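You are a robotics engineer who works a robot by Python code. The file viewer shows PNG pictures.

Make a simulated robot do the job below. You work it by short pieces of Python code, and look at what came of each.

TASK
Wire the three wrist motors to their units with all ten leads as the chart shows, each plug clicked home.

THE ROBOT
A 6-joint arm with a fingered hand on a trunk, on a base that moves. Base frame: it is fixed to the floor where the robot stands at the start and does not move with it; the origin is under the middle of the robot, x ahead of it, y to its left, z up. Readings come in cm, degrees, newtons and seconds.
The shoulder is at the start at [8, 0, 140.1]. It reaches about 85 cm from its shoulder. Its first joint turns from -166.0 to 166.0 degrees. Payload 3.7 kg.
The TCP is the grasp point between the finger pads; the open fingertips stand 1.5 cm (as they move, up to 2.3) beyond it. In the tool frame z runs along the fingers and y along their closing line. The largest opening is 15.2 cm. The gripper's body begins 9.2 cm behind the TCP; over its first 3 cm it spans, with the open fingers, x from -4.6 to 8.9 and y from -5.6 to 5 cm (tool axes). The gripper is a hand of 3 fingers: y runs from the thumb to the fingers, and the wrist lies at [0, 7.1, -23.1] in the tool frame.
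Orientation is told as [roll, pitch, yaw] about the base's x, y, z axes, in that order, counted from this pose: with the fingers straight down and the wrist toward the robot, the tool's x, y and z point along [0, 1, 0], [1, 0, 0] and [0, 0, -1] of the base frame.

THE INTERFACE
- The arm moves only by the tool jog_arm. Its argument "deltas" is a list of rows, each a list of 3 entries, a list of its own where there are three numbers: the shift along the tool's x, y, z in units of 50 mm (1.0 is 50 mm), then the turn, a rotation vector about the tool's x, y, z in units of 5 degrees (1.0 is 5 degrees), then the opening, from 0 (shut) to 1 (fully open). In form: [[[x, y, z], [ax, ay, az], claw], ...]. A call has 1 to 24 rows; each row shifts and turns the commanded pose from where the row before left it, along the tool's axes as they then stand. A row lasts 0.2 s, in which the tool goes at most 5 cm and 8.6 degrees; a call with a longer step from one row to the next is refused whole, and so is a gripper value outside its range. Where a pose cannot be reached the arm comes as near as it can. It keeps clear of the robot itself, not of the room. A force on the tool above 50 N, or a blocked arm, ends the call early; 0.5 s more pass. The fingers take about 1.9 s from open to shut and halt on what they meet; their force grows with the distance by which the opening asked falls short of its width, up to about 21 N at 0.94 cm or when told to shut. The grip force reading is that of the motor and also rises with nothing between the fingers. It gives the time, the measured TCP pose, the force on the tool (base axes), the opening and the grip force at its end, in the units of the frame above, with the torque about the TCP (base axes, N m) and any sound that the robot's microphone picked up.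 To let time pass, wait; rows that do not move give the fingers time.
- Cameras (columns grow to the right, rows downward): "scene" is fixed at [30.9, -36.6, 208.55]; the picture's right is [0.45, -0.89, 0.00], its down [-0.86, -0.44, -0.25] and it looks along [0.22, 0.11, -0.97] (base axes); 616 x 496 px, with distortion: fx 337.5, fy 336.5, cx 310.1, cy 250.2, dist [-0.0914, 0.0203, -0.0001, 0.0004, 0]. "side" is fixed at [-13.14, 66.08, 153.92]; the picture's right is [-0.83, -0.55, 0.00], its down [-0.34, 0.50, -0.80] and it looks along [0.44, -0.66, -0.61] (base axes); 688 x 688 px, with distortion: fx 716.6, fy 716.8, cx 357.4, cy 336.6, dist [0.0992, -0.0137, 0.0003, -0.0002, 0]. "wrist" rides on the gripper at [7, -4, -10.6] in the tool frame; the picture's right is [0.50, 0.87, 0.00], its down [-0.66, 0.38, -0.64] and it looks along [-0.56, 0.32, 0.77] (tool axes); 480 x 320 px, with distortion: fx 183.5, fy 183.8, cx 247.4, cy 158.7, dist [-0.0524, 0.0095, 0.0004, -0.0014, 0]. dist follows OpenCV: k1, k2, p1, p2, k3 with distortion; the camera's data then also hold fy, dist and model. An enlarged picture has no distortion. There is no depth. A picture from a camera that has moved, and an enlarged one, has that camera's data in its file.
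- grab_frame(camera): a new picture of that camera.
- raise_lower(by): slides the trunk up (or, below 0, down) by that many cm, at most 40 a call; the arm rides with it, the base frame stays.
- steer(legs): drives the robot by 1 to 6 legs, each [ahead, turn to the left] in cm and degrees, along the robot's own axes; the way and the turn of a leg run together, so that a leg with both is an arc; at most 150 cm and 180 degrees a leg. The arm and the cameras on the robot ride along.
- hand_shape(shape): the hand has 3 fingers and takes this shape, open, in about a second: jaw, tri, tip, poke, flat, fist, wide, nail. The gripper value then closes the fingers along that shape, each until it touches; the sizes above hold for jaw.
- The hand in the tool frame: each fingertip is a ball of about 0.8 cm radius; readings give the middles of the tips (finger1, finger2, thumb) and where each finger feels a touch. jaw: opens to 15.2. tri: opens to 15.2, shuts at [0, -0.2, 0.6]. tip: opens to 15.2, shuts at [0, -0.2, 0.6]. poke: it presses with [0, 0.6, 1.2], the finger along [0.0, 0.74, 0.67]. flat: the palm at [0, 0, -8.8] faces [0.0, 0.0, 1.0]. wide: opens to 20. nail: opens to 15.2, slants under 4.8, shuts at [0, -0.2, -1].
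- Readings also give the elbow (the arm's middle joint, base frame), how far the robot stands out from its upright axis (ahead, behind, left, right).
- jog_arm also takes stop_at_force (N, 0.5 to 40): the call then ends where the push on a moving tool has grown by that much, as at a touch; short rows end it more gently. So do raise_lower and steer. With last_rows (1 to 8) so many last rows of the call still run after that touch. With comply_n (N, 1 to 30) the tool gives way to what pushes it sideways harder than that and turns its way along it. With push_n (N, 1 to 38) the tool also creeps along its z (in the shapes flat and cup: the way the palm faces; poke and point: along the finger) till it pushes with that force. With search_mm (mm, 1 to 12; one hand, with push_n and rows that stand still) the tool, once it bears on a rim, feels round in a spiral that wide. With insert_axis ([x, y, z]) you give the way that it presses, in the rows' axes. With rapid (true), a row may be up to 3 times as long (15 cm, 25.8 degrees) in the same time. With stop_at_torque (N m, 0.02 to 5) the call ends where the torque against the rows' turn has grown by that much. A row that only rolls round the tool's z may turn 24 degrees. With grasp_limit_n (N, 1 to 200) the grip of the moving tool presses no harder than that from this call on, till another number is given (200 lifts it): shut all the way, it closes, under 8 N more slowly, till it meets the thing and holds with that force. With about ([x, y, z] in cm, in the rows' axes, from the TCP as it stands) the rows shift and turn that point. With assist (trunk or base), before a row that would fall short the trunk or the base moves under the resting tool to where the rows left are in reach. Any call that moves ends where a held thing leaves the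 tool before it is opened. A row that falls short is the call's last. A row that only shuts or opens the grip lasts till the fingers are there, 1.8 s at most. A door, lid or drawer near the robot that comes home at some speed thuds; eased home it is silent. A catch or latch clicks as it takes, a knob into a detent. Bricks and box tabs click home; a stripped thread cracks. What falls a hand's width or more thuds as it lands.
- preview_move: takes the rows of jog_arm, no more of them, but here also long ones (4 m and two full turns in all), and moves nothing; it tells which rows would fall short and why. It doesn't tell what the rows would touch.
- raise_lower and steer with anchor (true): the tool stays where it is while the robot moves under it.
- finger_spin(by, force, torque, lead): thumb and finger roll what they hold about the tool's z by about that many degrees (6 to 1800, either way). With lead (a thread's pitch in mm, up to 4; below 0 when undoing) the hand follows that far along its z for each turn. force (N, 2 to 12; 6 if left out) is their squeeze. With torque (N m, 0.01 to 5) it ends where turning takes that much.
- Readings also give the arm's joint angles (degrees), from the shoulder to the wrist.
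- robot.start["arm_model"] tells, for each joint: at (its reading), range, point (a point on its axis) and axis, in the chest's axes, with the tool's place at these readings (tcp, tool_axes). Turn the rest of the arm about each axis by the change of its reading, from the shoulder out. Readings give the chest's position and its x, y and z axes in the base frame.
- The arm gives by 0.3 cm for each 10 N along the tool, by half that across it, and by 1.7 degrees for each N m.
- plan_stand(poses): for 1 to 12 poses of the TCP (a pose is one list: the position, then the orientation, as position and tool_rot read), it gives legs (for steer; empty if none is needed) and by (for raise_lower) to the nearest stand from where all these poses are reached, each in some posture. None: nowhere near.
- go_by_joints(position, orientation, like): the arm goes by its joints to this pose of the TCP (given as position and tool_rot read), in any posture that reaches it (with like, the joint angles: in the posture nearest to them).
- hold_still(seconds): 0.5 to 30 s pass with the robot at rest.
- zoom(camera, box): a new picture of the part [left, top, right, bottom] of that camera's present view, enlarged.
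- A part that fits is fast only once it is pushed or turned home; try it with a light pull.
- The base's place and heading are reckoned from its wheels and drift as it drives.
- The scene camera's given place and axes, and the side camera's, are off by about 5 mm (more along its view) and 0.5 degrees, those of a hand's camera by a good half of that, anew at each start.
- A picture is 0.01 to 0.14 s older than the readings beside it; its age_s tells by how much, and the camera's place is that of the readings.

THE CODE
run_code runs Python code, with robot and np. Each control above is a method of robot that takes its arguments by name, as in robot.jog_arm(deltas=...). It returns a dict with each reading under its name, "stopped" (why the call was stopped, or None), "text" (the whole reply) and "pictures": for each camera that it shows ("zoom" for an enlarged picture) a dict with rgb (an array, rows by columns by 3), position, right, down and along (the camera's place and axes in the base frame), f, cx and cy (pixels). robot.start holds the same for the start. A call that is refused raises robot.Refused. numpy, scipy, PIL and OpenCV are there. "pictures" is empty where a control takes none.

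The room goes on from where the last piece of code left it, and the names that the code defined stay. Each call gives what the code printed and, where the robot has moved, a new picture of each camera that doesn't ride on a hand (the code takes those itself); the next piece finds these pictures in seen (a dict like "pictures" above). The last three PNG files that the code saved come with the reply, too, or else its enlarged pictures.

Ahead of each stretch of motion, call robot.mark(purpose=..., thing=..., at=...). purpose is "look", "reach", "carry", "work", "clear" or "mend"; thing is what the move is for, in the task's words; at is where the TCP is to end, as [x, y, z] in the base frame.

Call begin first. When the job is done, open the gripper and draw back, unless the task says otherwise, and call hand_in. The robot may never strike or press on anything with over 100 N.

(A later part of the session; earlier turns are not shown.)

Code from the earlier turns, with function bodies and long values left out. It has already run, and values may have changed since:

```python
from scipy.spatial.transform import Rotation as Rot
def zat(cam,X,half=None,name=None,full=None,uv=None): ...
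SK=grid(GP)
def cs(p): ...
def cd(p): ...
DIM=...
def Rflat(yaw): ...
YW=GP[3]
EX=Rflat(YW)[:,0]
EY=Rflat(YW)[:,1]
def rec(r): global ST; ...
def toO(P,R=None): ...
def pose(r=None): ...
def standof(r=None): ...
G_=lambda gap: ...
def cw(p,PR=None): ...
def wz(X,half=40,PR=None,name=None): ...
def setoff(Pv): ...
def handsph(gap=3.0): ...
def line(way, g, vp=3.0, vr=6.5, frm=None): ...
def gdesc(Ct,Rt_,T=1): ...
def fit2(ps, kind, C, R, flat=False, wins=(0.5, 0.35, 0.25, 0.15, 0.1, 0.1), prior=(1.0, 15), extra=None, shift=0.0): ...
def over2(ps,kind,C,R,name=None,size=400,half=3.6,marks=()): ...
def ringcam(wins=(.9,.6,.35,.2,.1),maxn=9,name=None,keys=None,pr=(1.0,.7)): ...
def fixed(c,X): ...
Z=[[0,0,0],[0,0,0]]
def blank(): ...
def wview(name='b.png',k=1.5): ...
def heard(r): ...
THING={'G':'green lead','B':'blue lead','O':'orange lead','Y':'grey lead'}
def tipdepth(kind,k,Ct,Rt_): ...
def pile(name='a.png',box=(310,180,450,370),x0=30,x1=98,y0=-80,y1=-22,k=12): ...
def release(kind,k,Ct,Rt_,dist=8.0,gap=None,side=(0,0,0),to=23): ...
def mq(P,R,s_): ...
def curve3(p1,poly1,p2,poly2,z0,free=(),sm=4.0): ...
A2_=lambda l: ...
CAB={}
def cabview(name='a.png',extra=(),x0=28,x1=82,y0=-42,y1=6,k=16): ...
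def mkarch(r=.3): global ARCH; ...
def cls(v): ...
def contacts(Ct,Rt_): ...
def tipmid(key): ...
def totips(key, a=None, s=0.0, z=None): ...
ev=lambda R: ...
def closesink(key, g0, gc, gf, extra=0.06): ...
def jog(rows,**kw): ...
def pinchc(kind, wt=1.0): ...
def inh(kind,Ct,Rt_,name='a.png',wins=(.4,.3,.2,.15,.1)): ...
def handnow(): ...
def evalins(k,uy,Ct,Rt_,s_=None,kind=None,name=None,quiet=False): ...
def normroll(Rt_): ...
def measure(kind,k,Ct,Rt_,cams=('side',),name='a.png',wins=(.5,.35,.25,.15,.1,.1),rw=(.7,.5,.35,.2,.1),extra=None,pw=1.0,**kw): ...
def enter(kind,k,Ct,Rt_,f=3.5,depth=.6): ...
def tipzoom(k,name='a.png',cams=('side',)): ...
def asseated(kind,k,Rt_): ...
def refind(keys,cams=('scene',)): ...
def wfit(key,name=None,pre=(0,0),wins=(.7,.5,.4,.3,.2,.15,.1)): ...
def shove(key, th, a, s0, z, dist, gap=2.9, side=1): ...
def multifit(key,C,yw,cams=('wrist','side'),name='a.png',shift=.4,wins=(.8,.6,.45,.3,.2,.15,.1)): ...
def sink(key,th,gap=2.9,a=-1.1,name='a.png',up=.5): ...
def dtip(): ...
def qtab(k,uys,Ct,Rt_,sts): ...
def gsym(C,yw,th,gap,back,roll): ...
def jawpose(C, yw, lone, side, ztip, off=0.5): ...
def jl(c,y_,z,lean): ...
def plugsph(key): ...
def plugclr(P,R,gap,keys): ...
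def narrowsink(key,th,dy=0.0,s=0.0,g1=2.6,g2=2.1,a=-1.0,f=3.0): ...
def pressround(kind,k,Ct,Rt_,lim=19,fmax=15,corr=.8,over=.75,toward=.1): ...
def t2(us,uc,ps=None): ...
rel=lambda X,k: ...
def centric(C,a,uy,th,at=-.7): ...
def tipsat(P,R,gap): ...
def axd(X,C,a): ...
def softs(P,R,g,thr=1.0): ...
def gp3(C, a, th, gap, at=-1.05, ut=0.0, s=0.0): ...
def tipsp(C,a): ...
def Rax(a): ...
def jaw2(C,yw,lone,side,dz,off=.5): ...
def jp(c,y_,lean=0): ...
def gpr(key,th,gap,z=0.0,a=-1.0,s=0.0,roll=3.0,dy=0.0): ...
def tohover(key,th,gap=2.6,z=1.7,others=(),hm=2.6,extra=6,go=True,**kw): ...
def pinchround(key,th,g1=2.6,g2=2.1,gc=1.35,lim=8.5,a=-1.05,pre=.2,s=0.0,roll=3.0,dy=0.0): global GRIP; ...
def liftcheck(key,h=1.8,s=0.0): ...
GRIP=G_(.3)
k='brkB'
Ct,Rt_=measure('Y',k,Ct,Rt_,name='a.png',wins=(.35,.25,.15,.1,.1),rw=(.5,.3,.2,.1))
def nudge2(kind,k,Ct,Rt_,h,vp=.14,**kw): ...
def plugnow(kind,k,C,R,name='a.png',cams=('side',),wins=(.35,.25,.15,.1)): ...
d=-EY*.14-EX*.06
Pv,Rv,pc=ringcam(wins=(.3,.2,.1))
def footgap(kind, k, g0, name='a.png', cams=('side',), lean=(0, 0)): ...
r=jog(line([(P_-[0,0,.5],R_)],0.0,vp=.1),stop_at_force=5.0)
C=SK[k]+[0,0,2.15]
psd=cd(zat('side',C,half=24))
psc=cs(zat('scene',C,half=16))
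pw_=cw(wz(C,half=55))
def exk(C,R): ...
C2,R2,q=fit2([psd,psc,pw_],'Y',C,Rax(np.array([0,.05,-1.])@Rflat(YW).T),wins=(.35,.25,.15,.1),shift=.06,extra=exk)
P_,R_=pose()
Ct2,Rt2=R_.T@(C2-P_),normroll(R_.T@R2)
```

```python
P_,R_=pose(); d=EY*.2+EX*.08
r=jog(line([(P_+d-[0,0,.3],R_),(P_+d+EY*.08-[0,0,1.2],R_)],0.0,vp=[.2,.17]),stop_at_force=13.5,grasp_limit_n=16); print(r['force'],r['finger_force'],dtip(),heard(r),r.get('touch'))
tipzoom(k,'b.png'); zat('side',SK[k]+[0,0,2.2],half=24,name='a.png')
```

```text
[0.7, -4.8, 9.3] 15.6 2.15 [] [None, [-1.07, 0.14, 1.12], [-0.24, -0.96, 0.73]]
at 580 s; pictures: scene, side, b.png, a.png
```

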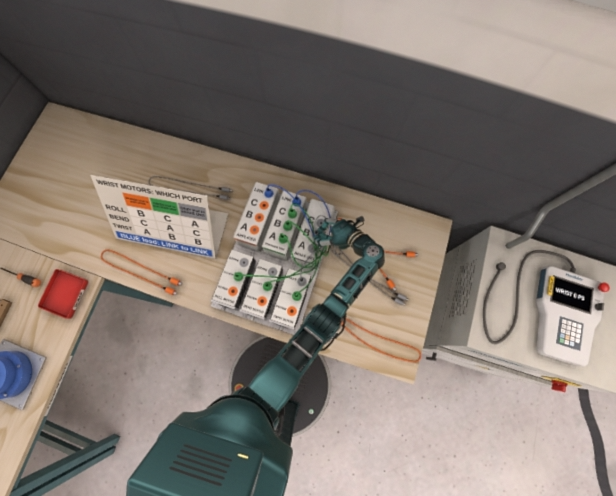

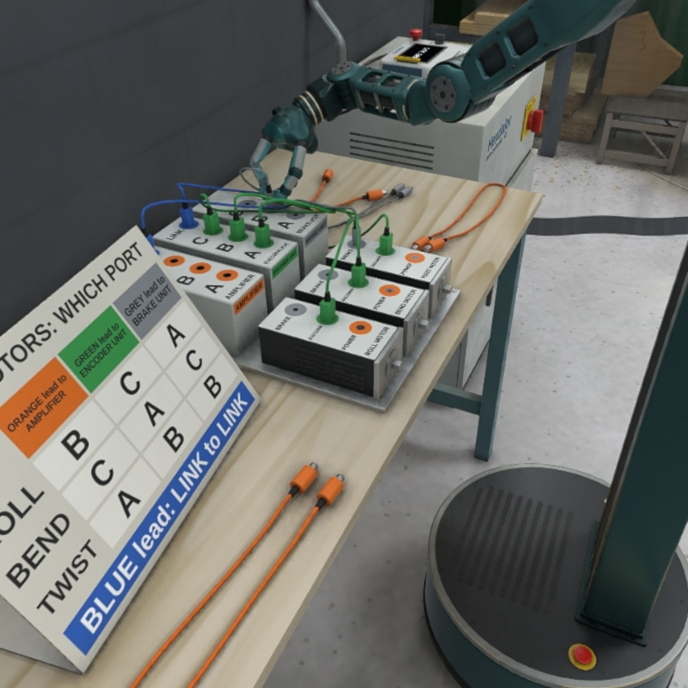

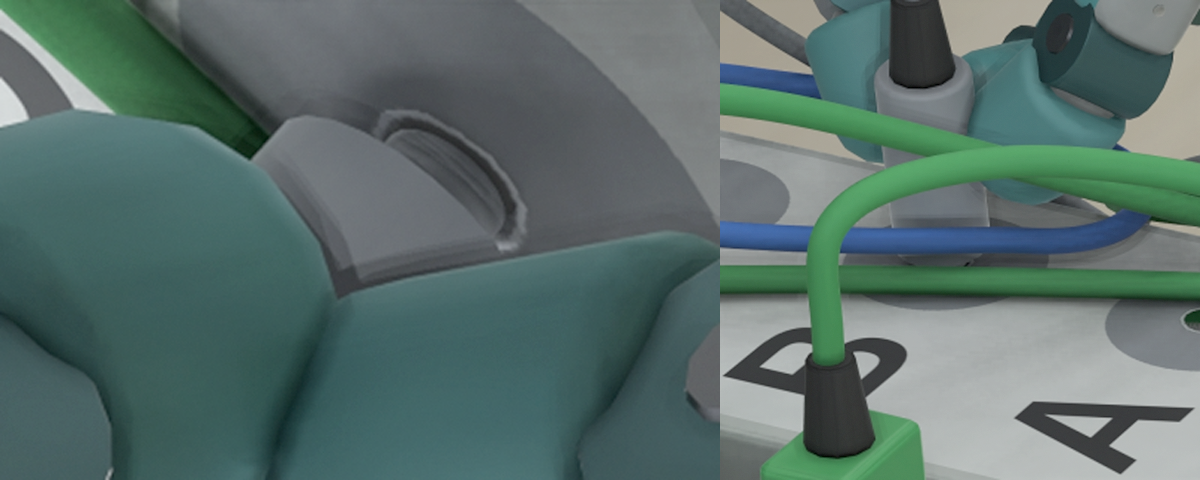

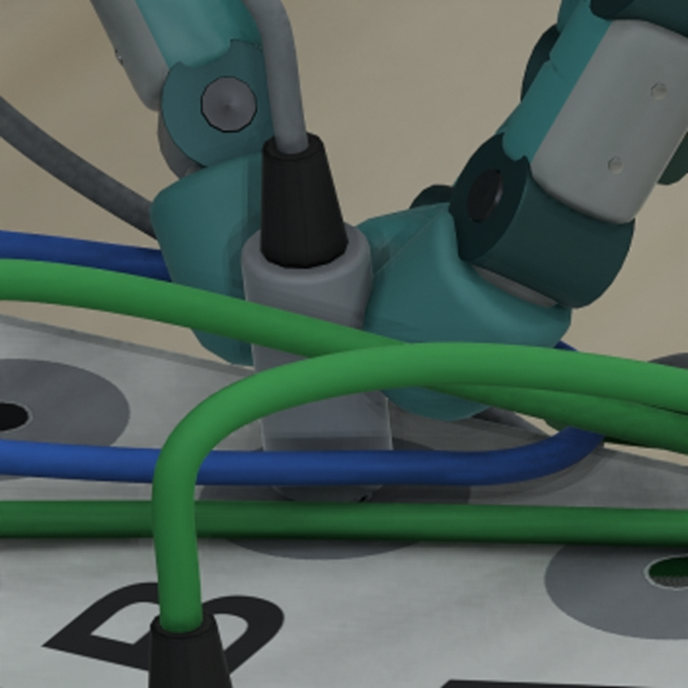

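```python
def fit3(kind,k,g0=.4,lean=(0,0),name='a.png',cams=('side','scene','wrist')):
    D=DIM[kind]
    if 'wrist' in cams: Pv,Rv,pc=ringcam(wins=(.3,.2,.1)); setoff(Pv)
    a0=np.array([-np.radians(lean[0]),-np.radians(lean[1])+1e-3,-1.])@Rflat(YW).T; a0/=np.linalg.norm(a0); C=SK[k]-a0*(g0+D['L']/2)
    ps=[{'side':lambda:cd(zat('side',C,half=26)),'scene':lambda:cs(zat('scene',C,half=17)),'wrist':lambda:cw(wz(C,half=60))}[c]() for c in cams]
    def exk(C,R):
        X=C+R[:,0]*((C[2]-SK[k][2]+.25)/-R[2,0]); return (X-SK[k])[:2]/.02
    C2,R2,q=fit2(ps,kind,C,Rax(a0),wins=(.4,.3,.2,.15,.1),shift=.06,extra=exk); over2(ps,kind,C2,R2,name,size=480,half=4.2)
    print('foot',rel(C2+R2[:,0]*D['L']/2,k),'lean',np.degrees(-R2[:,0]@Rflat(YW))[:2].round(1),q)
    P_,R_=pose(); Ct2,Rt2=R_.T@(C2-P_),normroll(R_.T@R2); print(gdesc(Ct2,Rt2),contacts(Ct2,Rt2)); return C2,R2
C2,R2=fit3('Y',k,.4,(0,8)); print(ST['force'],ST['moment'])
```

```text
rings {'brkC': 64, 'brkB': 11, 'brkA': 9, 'encC': 37, 'encL': 60, 'encB': 28} res 0.006 seen-read [-0.02  0.22  0.1 ] rot [ 0.14  0.02 -0.65]
foot [-0.01  0.04  0.35] lean [-0.5  3.7] (0.015, 175, 214, [88, 66, 60], [[-0.07, 0.01], [0.01, 0.0]])
theta 43.9 side -1.6 roll 1.6 tips(a,s,u) [[-0.09, -0.1, 1.72], [-0.25, -1.16, 0.74], [-0.25, 0.98, 0.86]] [None, ([0.08, -0.78, 0.09], 7), ([-0.03, 0.6, 0.45], 37)]
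[0.7, -4.8, 9.3] [0.15, 0.02, -0.02]
at 580 s; pictures: a.png
```

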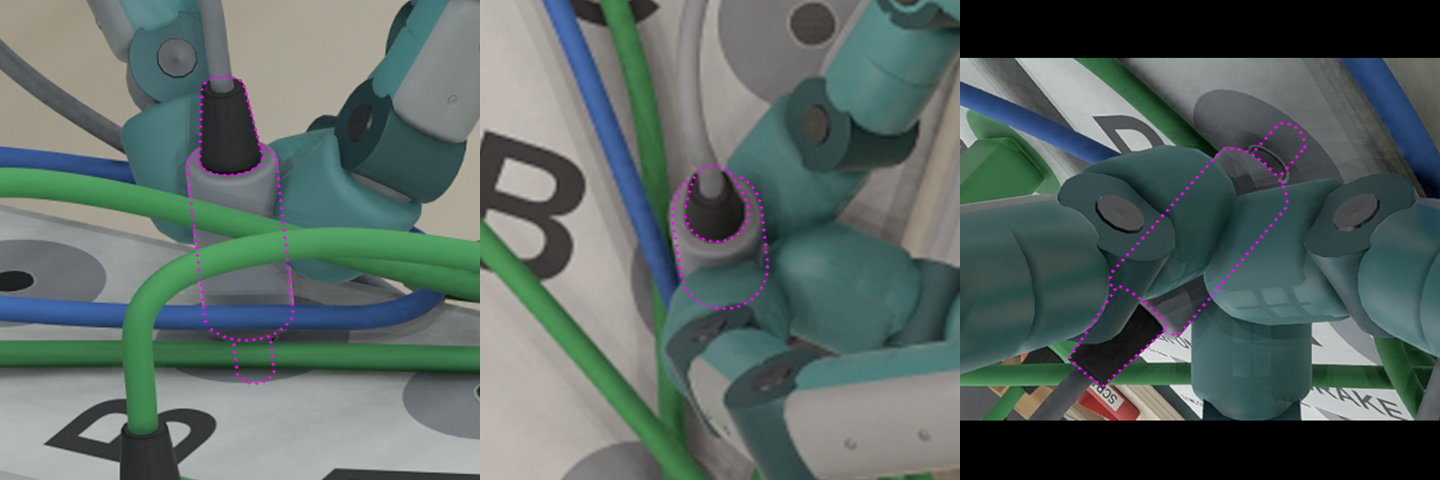

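```python
C=SK[k]+[2,0,4]; psd=cd(zat('side',C,half=45,name='a.png')); psc=cs(zat('scene',C,half=28,name='b.png')); wview('c.png',2)
```

```text
at 580 s; pictures: a.png, b.png, c.png
```

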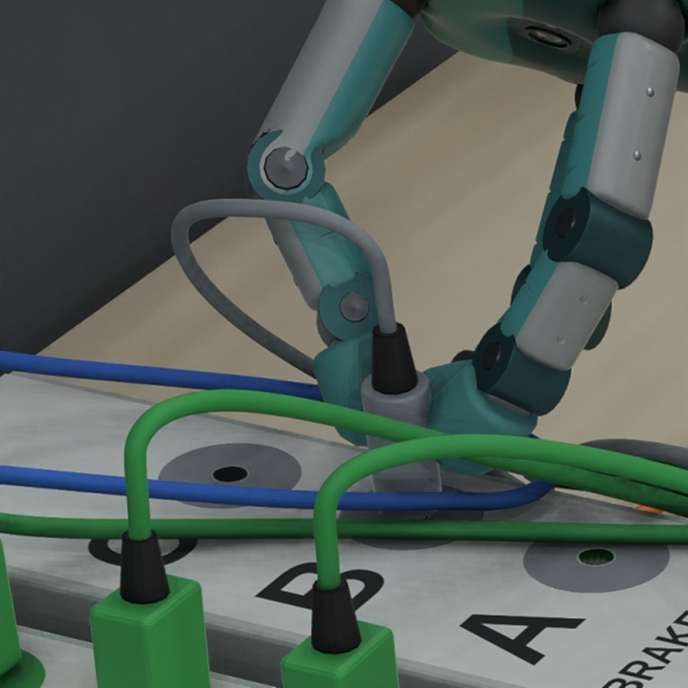

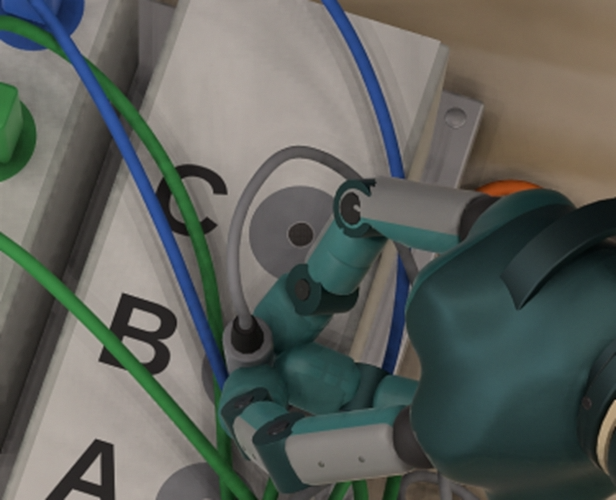

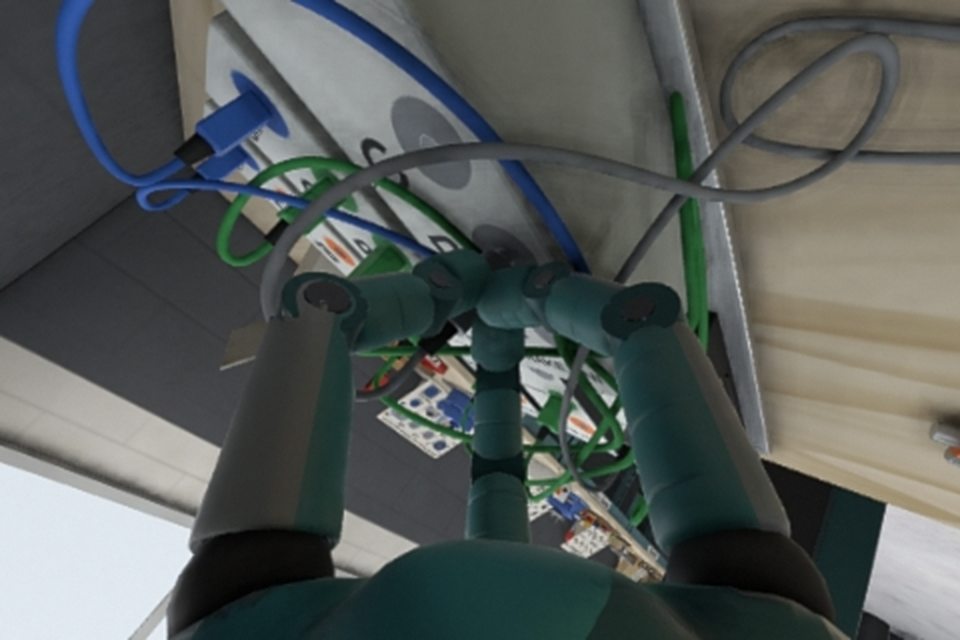

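```python
Xl=curve3(psc,[(246,320),(236,290),(234,250),(243,205),(265,168),(295,152),(325,160),(357,182)],psd,[(390,325),(383,275),(360,235),(310,214),(250,206),(200,209),(180,235),(192,270),(235,315),(315,368)],[98.5,100.5,101,101,100,99,98,97])
print(rel(Xl,k)); CAB['Yq']=Xl
P_,R_=pose(); Cs=SK[k]+[0,0,2.15]; dn_=np.array([0,0,-1.])
for th_ in (50,56,62):
    Pt,Rt=centric(Cs,dn_,268,th_,at=-.55); H=handsph(2.3); X=Pt+H[:,:3]@Rt.T
    print(th_,rel(tipsat(Pt,Rt,2.3),k).tolist(),softs(Pt,Rt,2.3),rel(X[13],k),rel(X[15],k))
print(rel(P_+R_[:,2]*.6,k),softs(P_,R_,1.0)); blank()
```

```text
[[-0.08  0.35  5.24]
 [ 0.11  0.78  7.25]
 [ 1.11  1.18  7.87]
 [ 2.58  1.37  7.87]
 [ 4.62  1.27  6.02]
 [ 5.41  0.53  6.06]
 [ 5.8  -0.37  5.11]
 [ 5.9  -1.47  3.78]]
50 [[-0.05, -1.49, 1.45], [-1.66, 0.81, 3.33], [1.71, 0.69, 3.33]] ({'G3': (0.7, 7), 'B': (-0.4, 1), 'Yq': (0.2, 13)}, {'units': (0.2, 0)}) [3.54 0.18 5.5 ] [ 4.43 -1.55  8.39]
56 [[-0.06, -1.62, 1.61], [-1.66, 0.87, 3.25], [1.72, 0.75, 3.25]] ({'G3': (0.5, 7), 'B': (0.0, 1), 'Yq': (0.0, 13)}, {'units': (0.4, 0)}) [3.55 0.47 5.46] [ 4.45 -0.95  8.5 ]
62 [[-0.06, -1.72, 1.78], [-1.66, 0.92, 3.16], [1.72, 0.8, 3.16]] ({'G3': (0.2, 7), 'B': (0.4, 6), 'Yq': (-0.1, 13)}, {'units': (0.6, 0)}) [3.56 0.76 5.38] [ 4.47 -0.34  8.55]
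[-0.15 -0.91  1.66] ({'B': (-0.4, 1)}, {'units': (-0.5, 0)})
at 580 s; pictures: a.png
```

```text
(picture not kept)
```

```python
P_,R_=pose(); robot.mark(purpose='mend',thing='grey lead',at=toO(P_+[0,.9,1.1]).tolist())
r=jog(line([(P_+[0,0,.45]-EY*.12,R_)],0.0,vp=.12)+[Z+[0.0]]*2,grasp_limit_n=6); print(r.get('mean force'),r['finger_force'],dtip())
C2,R2=fit3('Y',k,.45,(0,3))
```

```text
[1.11, -4.81, 2.0] 6.0 2.16
rings {'brkC': 63, 'brkB': 10, 'brkA': 15, 'encC': 36, 'encL': 60, 'encB': 27} res 0.005 seen-read [-0.08 -0.07 -0.16] rot [ 0.09 -0.05 -0.47]
foot [-0.    0.05  0.35] lean [-0.   3.7] (0.017, 171, 212, [91, 65, 56], [[-0.06, 0.01], [0.01, -0.01]])
theta 44.2 side -1.4 roll 1.5 tips(a,s,u) [[0.36, -0.03, 1.87], [-0.2, -1.13, 0.74], [-0.23, 1.03, 0.81]] [None, ([-0.05, -0.8, 0.02], 2), ([-0.19, 0.59, 0.4], 34)]
at 582 s; pictures: scene, side, a.png
```

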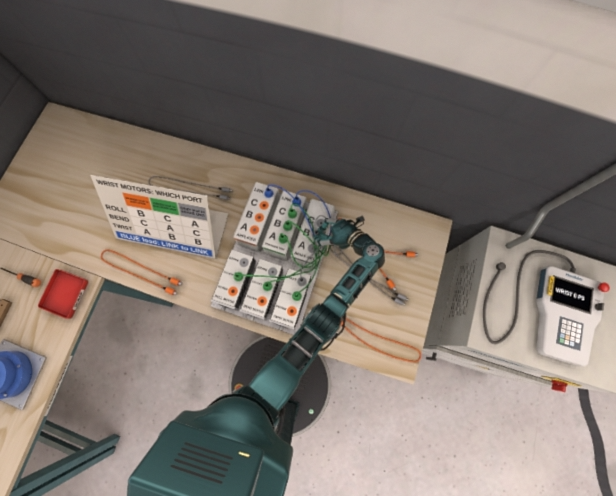

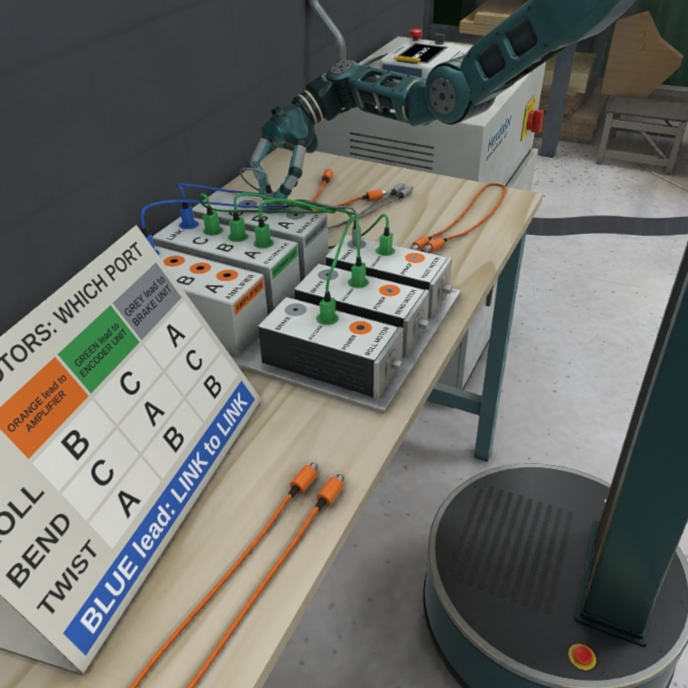

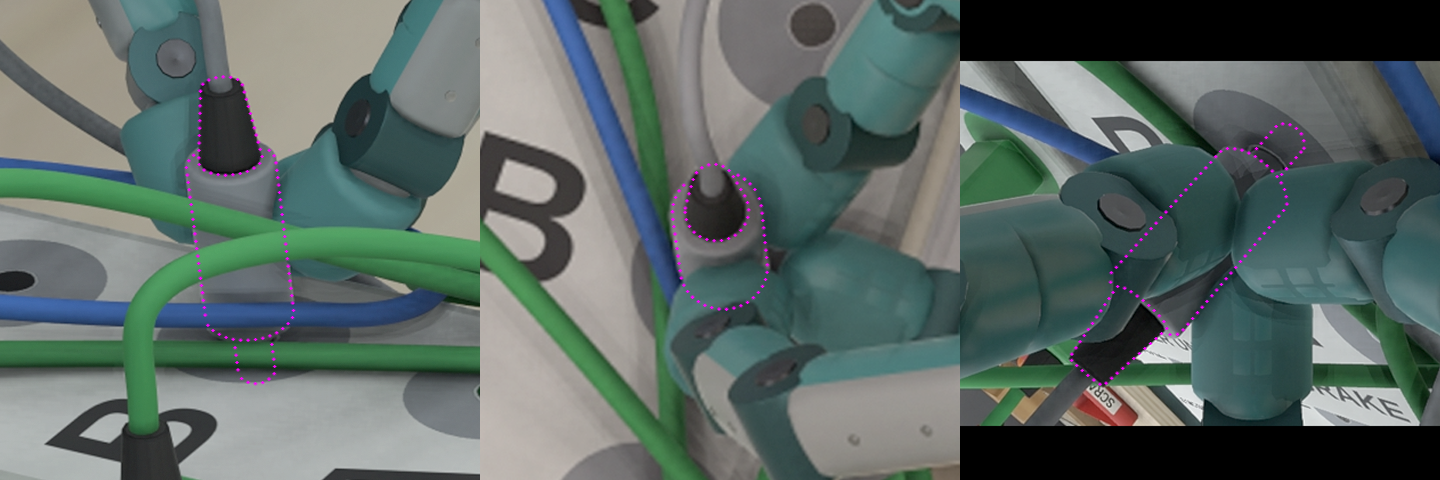

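```python
P_,R_=pose()
r=jog(line([(P_+[0,0,.08]-EY*.36+EX*.06,R_)],0.0,vp=.12)+[Z+[0.0]]*2); print(r.get('mean force'),r['finger_force'],dtip())
C2,R2=fit3('Y',k,.4,(0,2))
```

```text
[0.34, -1.26, 1.17] 5.3 2.11
rings {'brkC': 63, 'brkB': 11, 'brkA': 21, 'encC': 37, 'encL': 60, 'encB': 27} res 0.006 seen-read [ 0.06 -0.03  0.06] rot [ 0.13 -0.03 -0.45]
foot [-0.01  0.03  0.36] lean [-0.6  2.9] (0.019, 179, 223, [91, 69, 63], [[-0.05, -0.0], [0.01, -0.0]])
theta 45.0 side -2.0 roll 2.0 tips(a,s,u) [[0.75, -0.04, 2.19], [-0.27, -1.09, 0.86], [-0.13, 1.01, 0.9]] [None, ([-0.13, -0.69, 0.14], 11), ([-0.27, 0.55, 0.39], 35)]
at 583 s; pictures: scene, side, a.png
```

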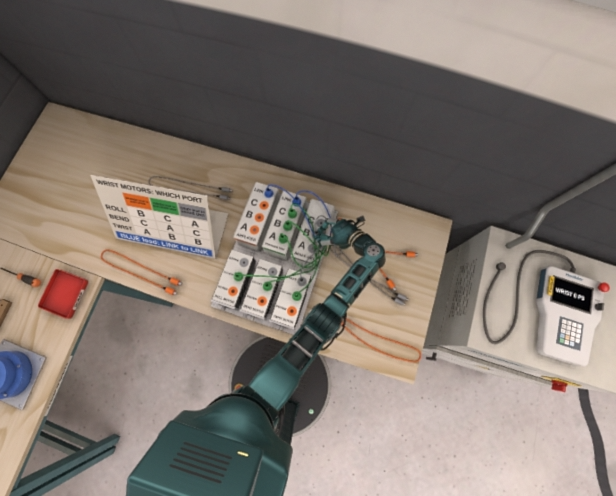

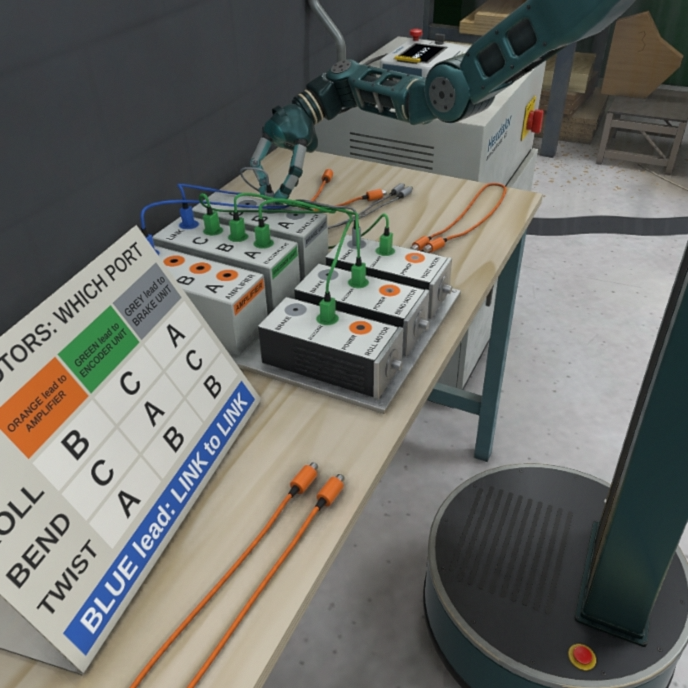

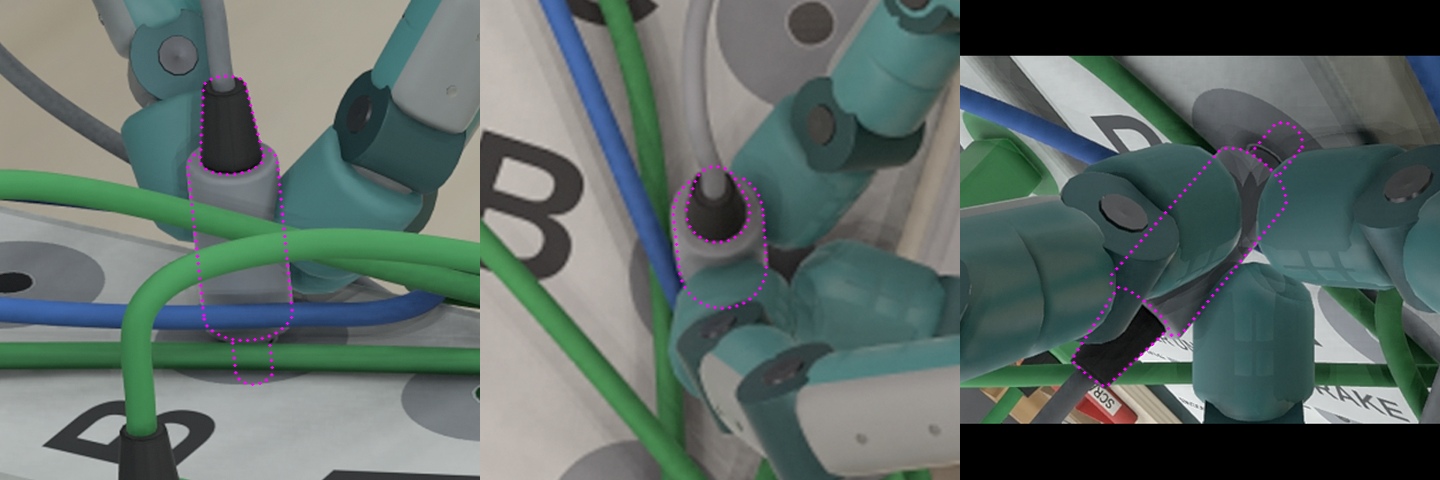

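```python
def centric2(C,a,uy,th,at,dl=None):
    P,R=centric(C,a,uy,th,at); u=ev(R); u=u-a*(u@a); u/=np.linalg.norm(u)
    if dl is None: dl=np.interp(th,[45,54,65,90],[.28,.16,.06,0])
    return P+u*dl,R
Cs=SK[k]+[0,0,.36+1.6]+EY*.04; Pt,Rt=centric2(Cs,dn_,262,54,-.7); P_,R_=pose(); rv=Rot.from_matrix(R_.T@Rt).as_rotvec(); print(mq(Pt,Rt,standof()),rel(Pt,k),rel(P_,k))
d=Pt-P_; dz=np.array([0,0,d[2]]); dh=d-dz
way=[(P_+dz*a+dh*b,R_@Rot.from_rotvec(rv*c).as_matrix()) for a,b,c in ((.25,0,0),(.55,.15,.25),(.85,.45,.55),(1,.78,.85),(1,1,1))]; gs=[1.9,2.45,2.45,2.45,2.45]
for (P,R),g in zip(way,gs): T_=tipsat(P,R,g); print(axd(T_,Cs,dn_).round(2),rel(T_,k).tolist(),softs(P,R,g,.3))
r=jog(line(way,[G_(g) for g in gs],vp=1.0,vr=7)); print(r['force'],r.get('touch'),r['finger_gap'])
C2,R2=fit3('Y',k,.4,(0,0))
```

```text
25/ 15/ 9 [-0.07 -0.47  3.15] [-0.1  -1.54  2.23]
[2.48 1.69 1.52] [[-0.14, -2.43, 0.84], [-1.61, -0.49, 2.64], [1.42, -0.49, 2.56]] ({'B': (-0.2, 0)}, {'units': (-0.4, 0)})
[2.57 1.81 1.73] [[-0.17, -2.52, 0.96], [-1.8, -0.16, 2.97], [1.7, -0.28, 2.9]] ({'B': (-0.3, 0)}, {'units': (-0.3, 0)})
[2.3  1.75 1.76] [[-0.2, -2.26, 1.27], [-1.74, 0.24, 3.2], [1.76, -0.03, 3.15]] ({'B': (-0.0, 0)}, {'units': (0.0, 0)})
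[2.01 1.79 1.82] [[-0.23, -1.95, 1.45], [-1.68, 0.67, 3.28], [1.8, 0.25, 3.27]] ({'B': (0.1, 1)}, {'units': (0.2, 0)})
[1.8  1.87 1.87] [[-0.25, -1.74, 1.47], [-1.64, 0.94, 3.26], [1.83, 0.45, 3.26]] ({'B': (-0.0, 1)}, {'units': (0.3, 0)})
[0.6, -0.4, 0.5] None 2.43
rings {'brkC': 64, 'brkB': 15, 'brkA': 19, 'encC': 31, 'encL': 59, 'encA': 25} res 0.006 seen-read [-0.04 -0.05  0.19] rot [ 0.23 -0.1  -0.32]
foot [0.   0.03 0.41] lean [-0.6  2.6] (0.018, 234, 280, [82, 86, 112], [[0.02, 0.01], [0.0, 0.01]])
theta 51.5 side -0.8 roll 0.7 tips(a,s,u) [[0.64, 0.08, 1.8], [-1.37, -1.76, -0.6], [-1.32, 1.84, -0.69]] []
at 585 s; pictures: scene, side, a.png
```

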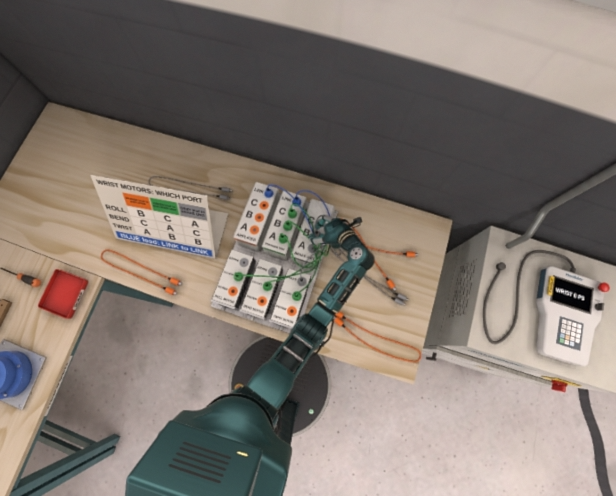

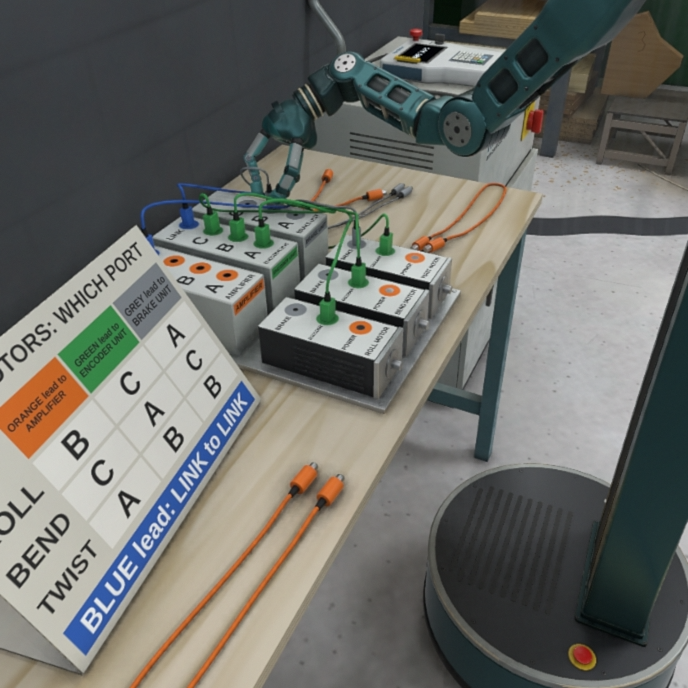

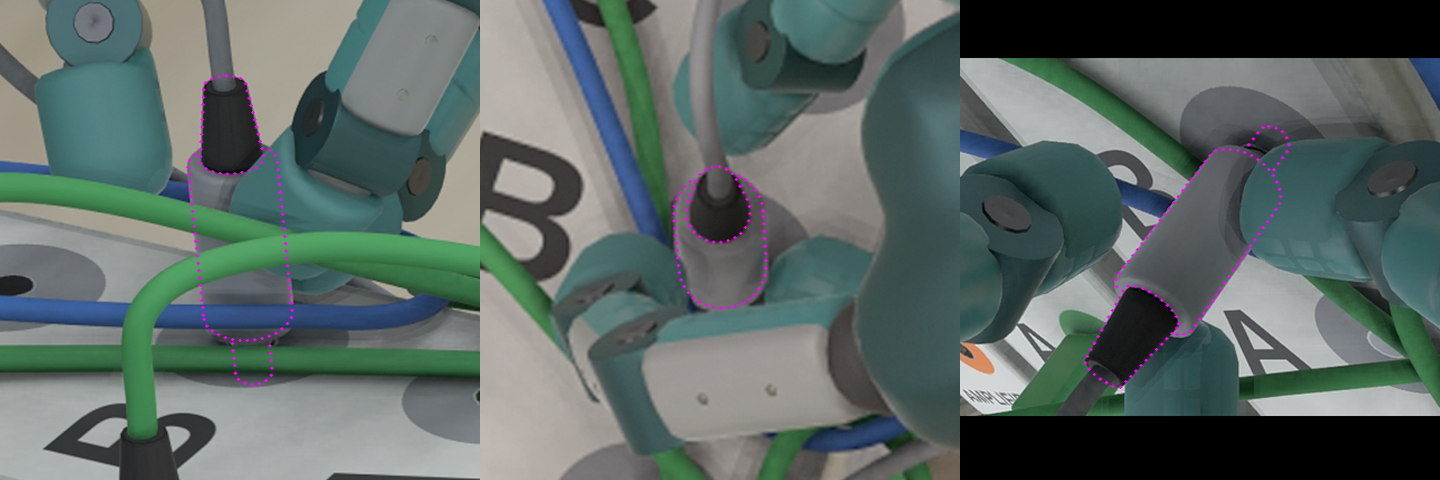

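```python
def gripress(kind,k,gapfoot,lim=19,fmax=14,over=.55):
    global GRIP
    GRIP=G_(.3); P_,R_=pose(); robot.mark(purpose='work',thing=THING[kind],at=toO(P_-[0,0,gapfoot]).tolist())
    r=jog([Z+[0.0]]*3,grasp_limit_n=lim); print('grip',r.get('mean force'),r['finger_force'],dtip(),r.get('touch'),heard(r))
    P_,R_=pose(); r=jog(line([(P_-[0,0,gapfoot+over],R_)],0.0,vp=.14),stop_at_force=fmax); print('pressed',r['force'],r['finger_force'],dtip(),heard(r)); return bool(heard(r))
ok=gripress('Y',k,.4)
C2,R2=fit3('Y',k,.1,(0,0))
```

```text
grip [0.19, -1.9, -0.04] 18.3 2.51 [[0.79, 0.87, 1.38], [-0.98, 0.36, 0.39], [-0.24, -0.79, 0.45]] []
pressed [-1.2, -4.9, 13.2] 19.3 2.51 []
rings {'brkC': 63, 'brkB': 16, 'brkA': 19, 'encC': 24, 'encL': 59, 'encB': 25} res 0.006 seen-read [-0.04 -0.02 -0.08] rot [ 0.12 -0.05 -0.55]
foot [-0.01 -0.05  0.39] lean [-0.8 -5.3] (0.017, 185, 230, [84, 63, 83], [[-0.0, 0.0], [-0.03, 0.05]])
theta 59.2 side 0.3 roll -0.2 tips(a,s,u) [[0.01, -0.04, 1.37], [-1.02, -1.29, -0.39], [-1.01, 1.22, -0.31]] [([0.71, -0.18, 0.7], 75), ([-0.99, -0.75, -0.26], -19), ([-0.93, 0.67, -0.19], -16)]
at 588 s; pictures: scene, side, a.png
```

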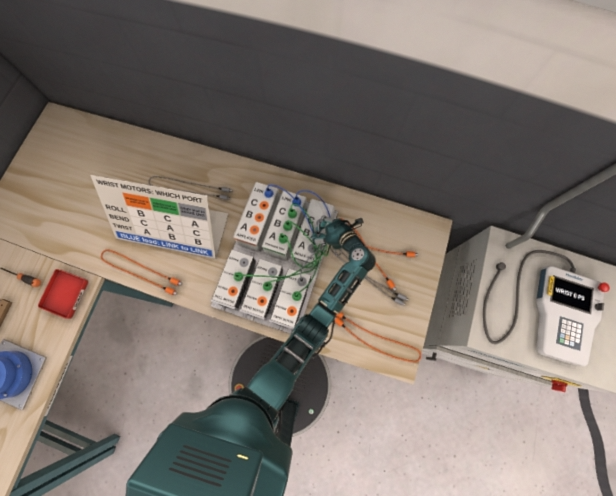

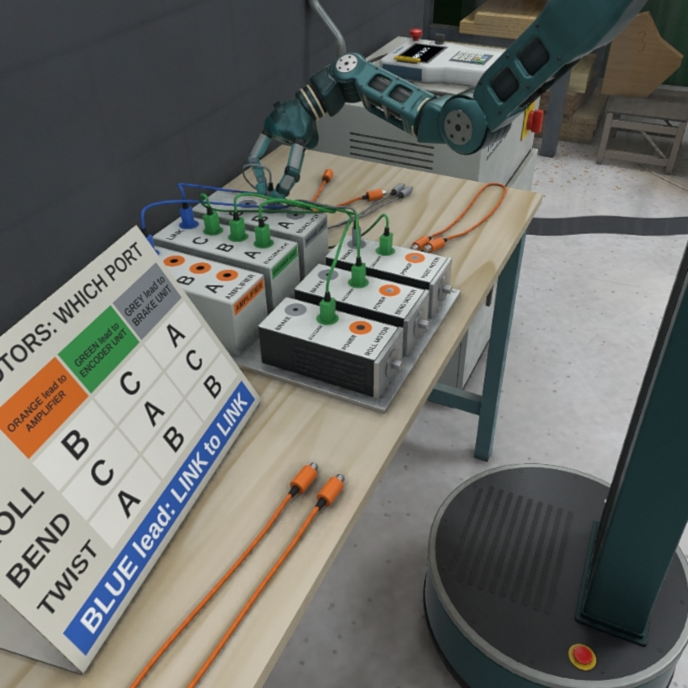

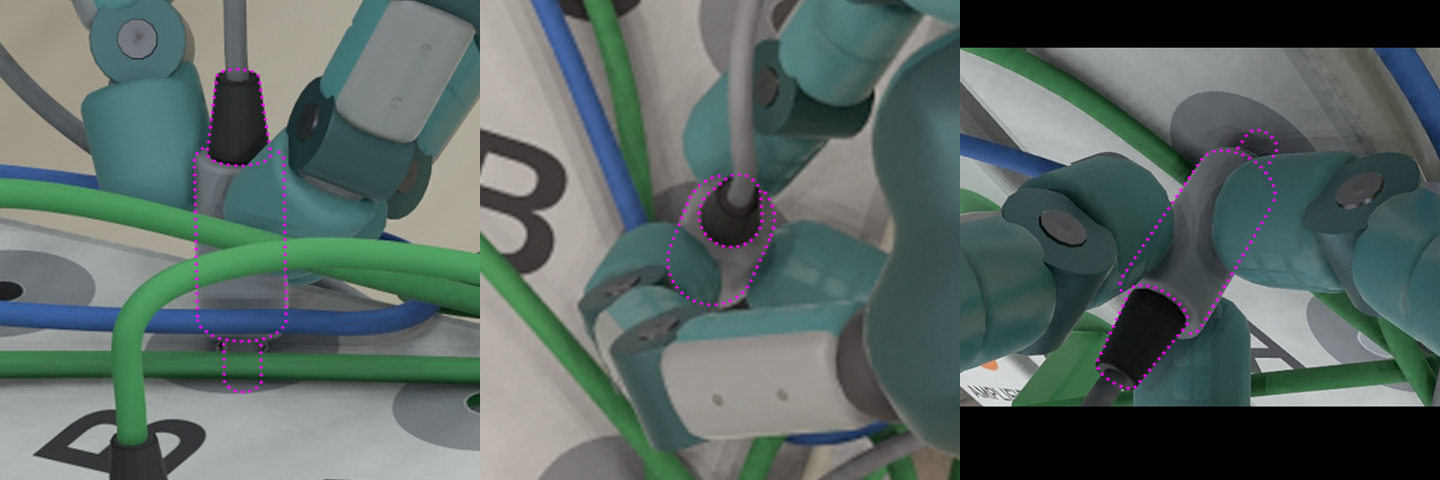

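```python
def wrench(k):
    F=np.array(ST.get('mean force') or ST['force']); M=np.array(ST.get('mean moment') or ST['moment']); P_,R_=pose(); Mp=M*100+np.cross(P_-(SK[k]-[0,0,.3]),F)
    return (F@Rflat(YW)).round(1),(Mp@Rflat(YW)).round(0)
print(wrench(k),[x for x in ST.keys()])
def straighten(k,lean,shift,dz=0.0,n=3,**kw):
    P_,R_=pose(); pv=SK[k]-[0,0,.3]; rv=np.radians(lean[1])*EX-np.radians(lean[0])*EY; Rr=Rot.from_rotvec(rv).as_matrix()
    P1=pv+Rr@(P_-pv)+EX*shift[0]+EY*shift[1]+[0,0,dz]
    r=jog(line([(P1,Rr@R_)],0.0,vp=max(np.linalg.norm(P1-P_)/n,.02)+1e-4,vr=3)+[Z+[0.0]]*2,**kw); print(wrench(k),heard(r),r['finger_force'],dtip()); return r
r=straighten(k,(-.8,-6.5),(-.06,-.25))
C2,R2=fit3('Y',k,.2,(0,0))
```

```text
(array([-1.9, -4.7, 13.2]), array([-9.,  0., -0.])) ['stopped', 'text', 'time', 'position', 'tool_rot', 'force', 'moment', 'finger_gap', 'finger_force', 'shape', 'fingertips', 'touch', 'joint angles', 'elbow', "joints allow a turn about the tool's z of", 'trunk travel left (down, up)', 'robot x, y, heading', 'stands out', 'chest position', 'chest axes', 'pictures']
(array([-0.1, -3.5,  7.3]), array([ 1.,  3., -1.])) ['heard: snap'] 18.9 2.51
rings {'brkC': 63, 'brkB': 13, 'brkA': 23, 'encC': 38, 'encL': 59, 'encA': 27} res 0.007 seen-read [ 0.11  0.07 -0.14] rot [ 0.24 -0.04 -0.46]
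foot [-0.   -0.01  0.06] lean [-0.5 -1.7] (0.015, 185, 215, [64, 63, 88], [[0.01, 0.01], [-0.01, 0.02]])
theta 62.3 side 0.3 roll -0.1 tips(a,s,u) [[-0.01, 0.06, 1.35], [-0.97, -1.27, -0.42], [-0.97, 1.23, -0.34]] [([0.55, -0.11, 0.74], 82), ([-1.05, -0.79, -0.22], -16), ([-0.8, 0.72, -0.27], -20)]
at 589 s; pictures: scene, side, a.png
```

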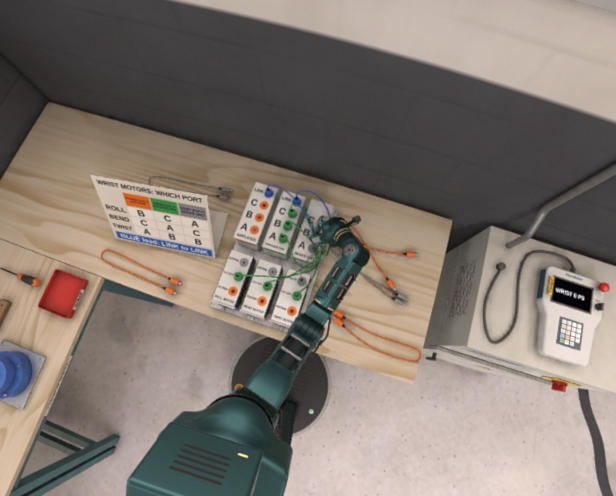

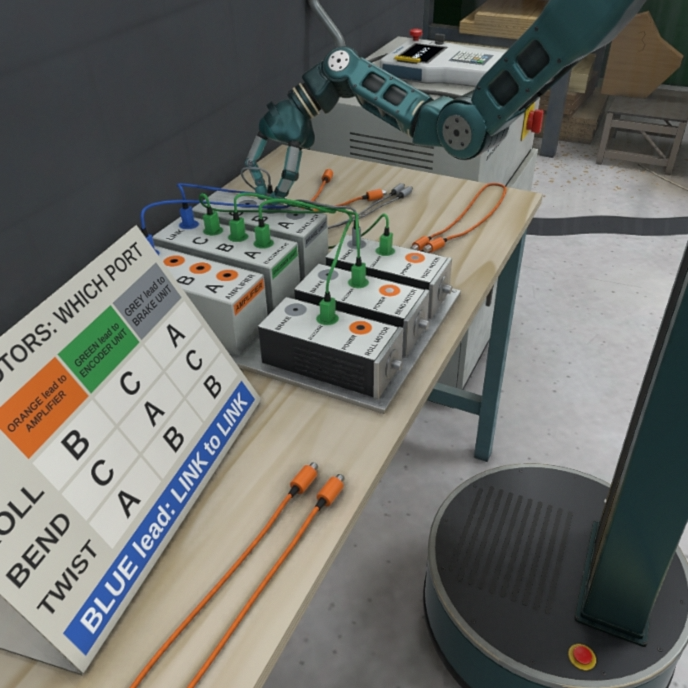

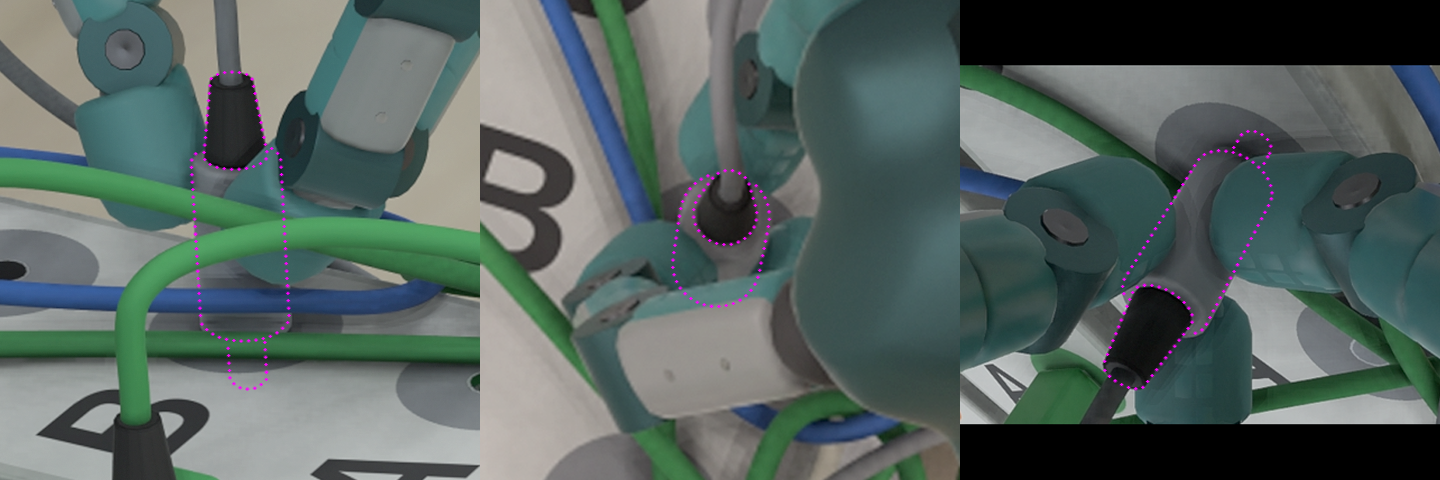

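```python
P_,R_=pose(); Ct,Rt_=R_.T@(C2-P_),normroll(R_.T@R2)
def tug2(k,ex=.25):
    P_,R_=pose(); F=np.array(ST.get('mean force') or ST['force']); d=max(0,F[2])/17; lat=F*[1,1,0]/20
    r=jog(line([(P_+lat+[0,0,d],R_),(P_+lat+[0,0,d+ex],R_)],0.0,vp=[.3,.15])+[Z+[0.0]]*2); F=r.get('mean force',r['force']); print('tug',F,heard(r)); return F[2]
fz=tug2(k); C2,R2=fit3('Y',k,.1,(0,0))
```

```text
tug [0.59, -2.0, 0.25] []
rings {'brkC': 62, 'brkB': 16, 'brkA': 22, 'encC': 41, 'encL': 59, 'encA': 19} res 0.007 seen-read [-0.03 -0.04  0.06] rot [ 0.09  0.02 -0.55]
foot [-0.   -0.01  0.06] lean [-0.9 -2. ] (0.012, 188, 215, [62, 64, 89], [[0.0, -0.0], [-0.02, 0.03]])
theta 62.8 side -0.4 roll 0.2 tips(a,s,u) [[-0.08, 0.07, 1.35], [-1.05, -1.27, -0.42], [-1.01, 1.24, -0.35]] [([0.48, -0.13, 0.74], 80), ([-1.04, -0.8, -0.24], -17), ([-0.96, 0.69, -0.27], -21)]
at 591 s; pictures: scene, side, a.png
```

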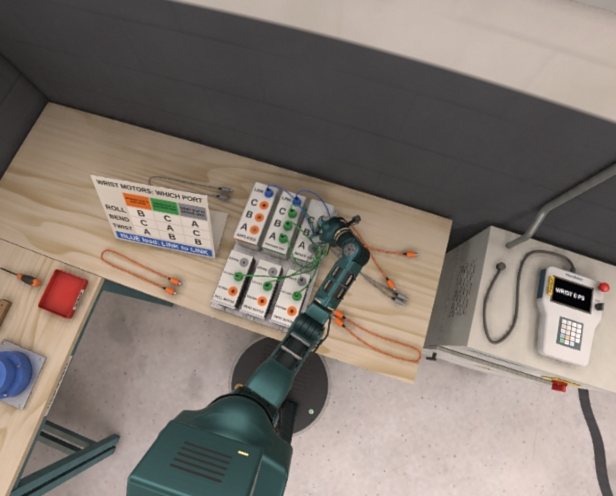

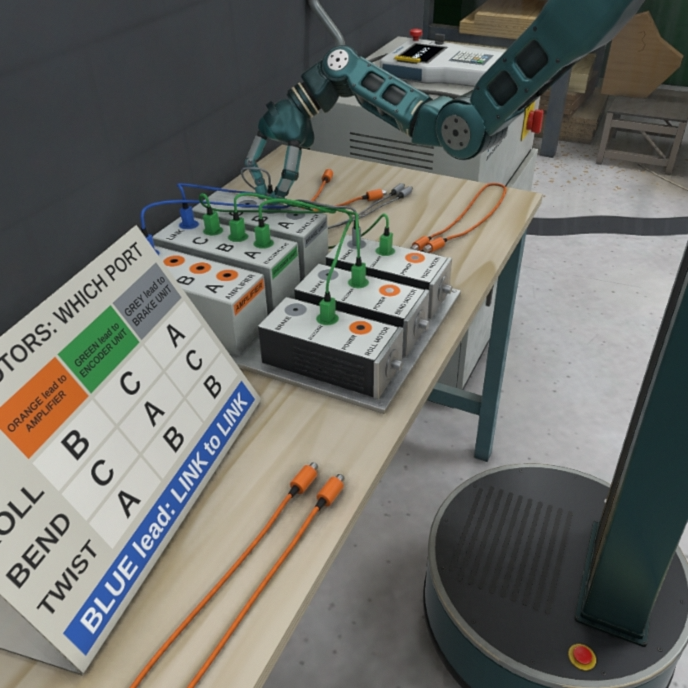

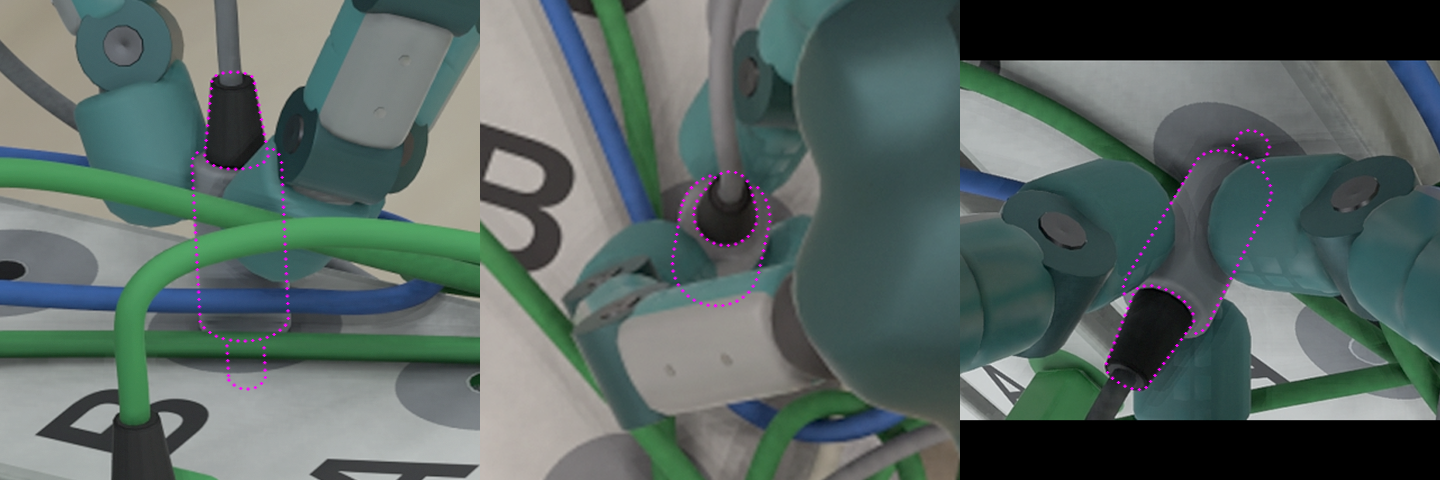

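```python
P_,R_=pose(); r=jog(line([(P_+[0,0,.3],R_)],0.0,vp=.15)+[Z+[0.0]]*2); F=r['mean force']; print(F,heard(r))
C2,R2=fit3('Y',k,.1,(0,0)); g=rel(C2+R2[:,0]*1.6,k)[2]
if F[2]<-1.5 and g<.2:
    P_,R_=pose(); Ct,Rt_=R_.T@(C2-P_),normroll(R_.T@R2)
    release('Y',k,Ct,Rt_,dist=9,gap=2.9,side=(0,0,1),to=30)
    pile('b.png',x0=38,x1=90,y0=-72,y1=-12,k=14); wview('c.png',2)
```

```text
[-0.2, -2.55, -3.67] []
rings {'brkC': 63, 'brkB': 11, 'brkA': 24, 'encC': 40, 'encL': 59, 'encA': 23} res 0.007 seen-read [ 0.08  0.17 -0.  ] rot [ 0.2   0.03 -0.48]
foot [ 0.   -0.01  0.12] lean [-0.5 -1.9] (0.013, 182, 221, [65, 63, 93], [[0.02, -0.0], [-0.0, 0.01]])
theta 62.9 side -0.1 roll 0.0 tips(a,s,u) [[-0.13, 0.07, 1.37], [-1.09, -1.26, -0.41], [-1.07, 1.24, -0.33]] [([0.27, -0.25, 0.82], 73), ([-1.05, -0.78, -0.16], -11), ([-0.96, 0.74, -0.3], -22)]
t 595.9 P [63.88, -28.16, 106.13] rot [-26.0, 14.1, -152.9] F [-0.9, -0.3, 0.1] M [-0.02, -0.02, 0.01] gap 3.09 0.1 stop None
[]
at 596 s; pictures: scene, side, a.png, b.png, c.png
```

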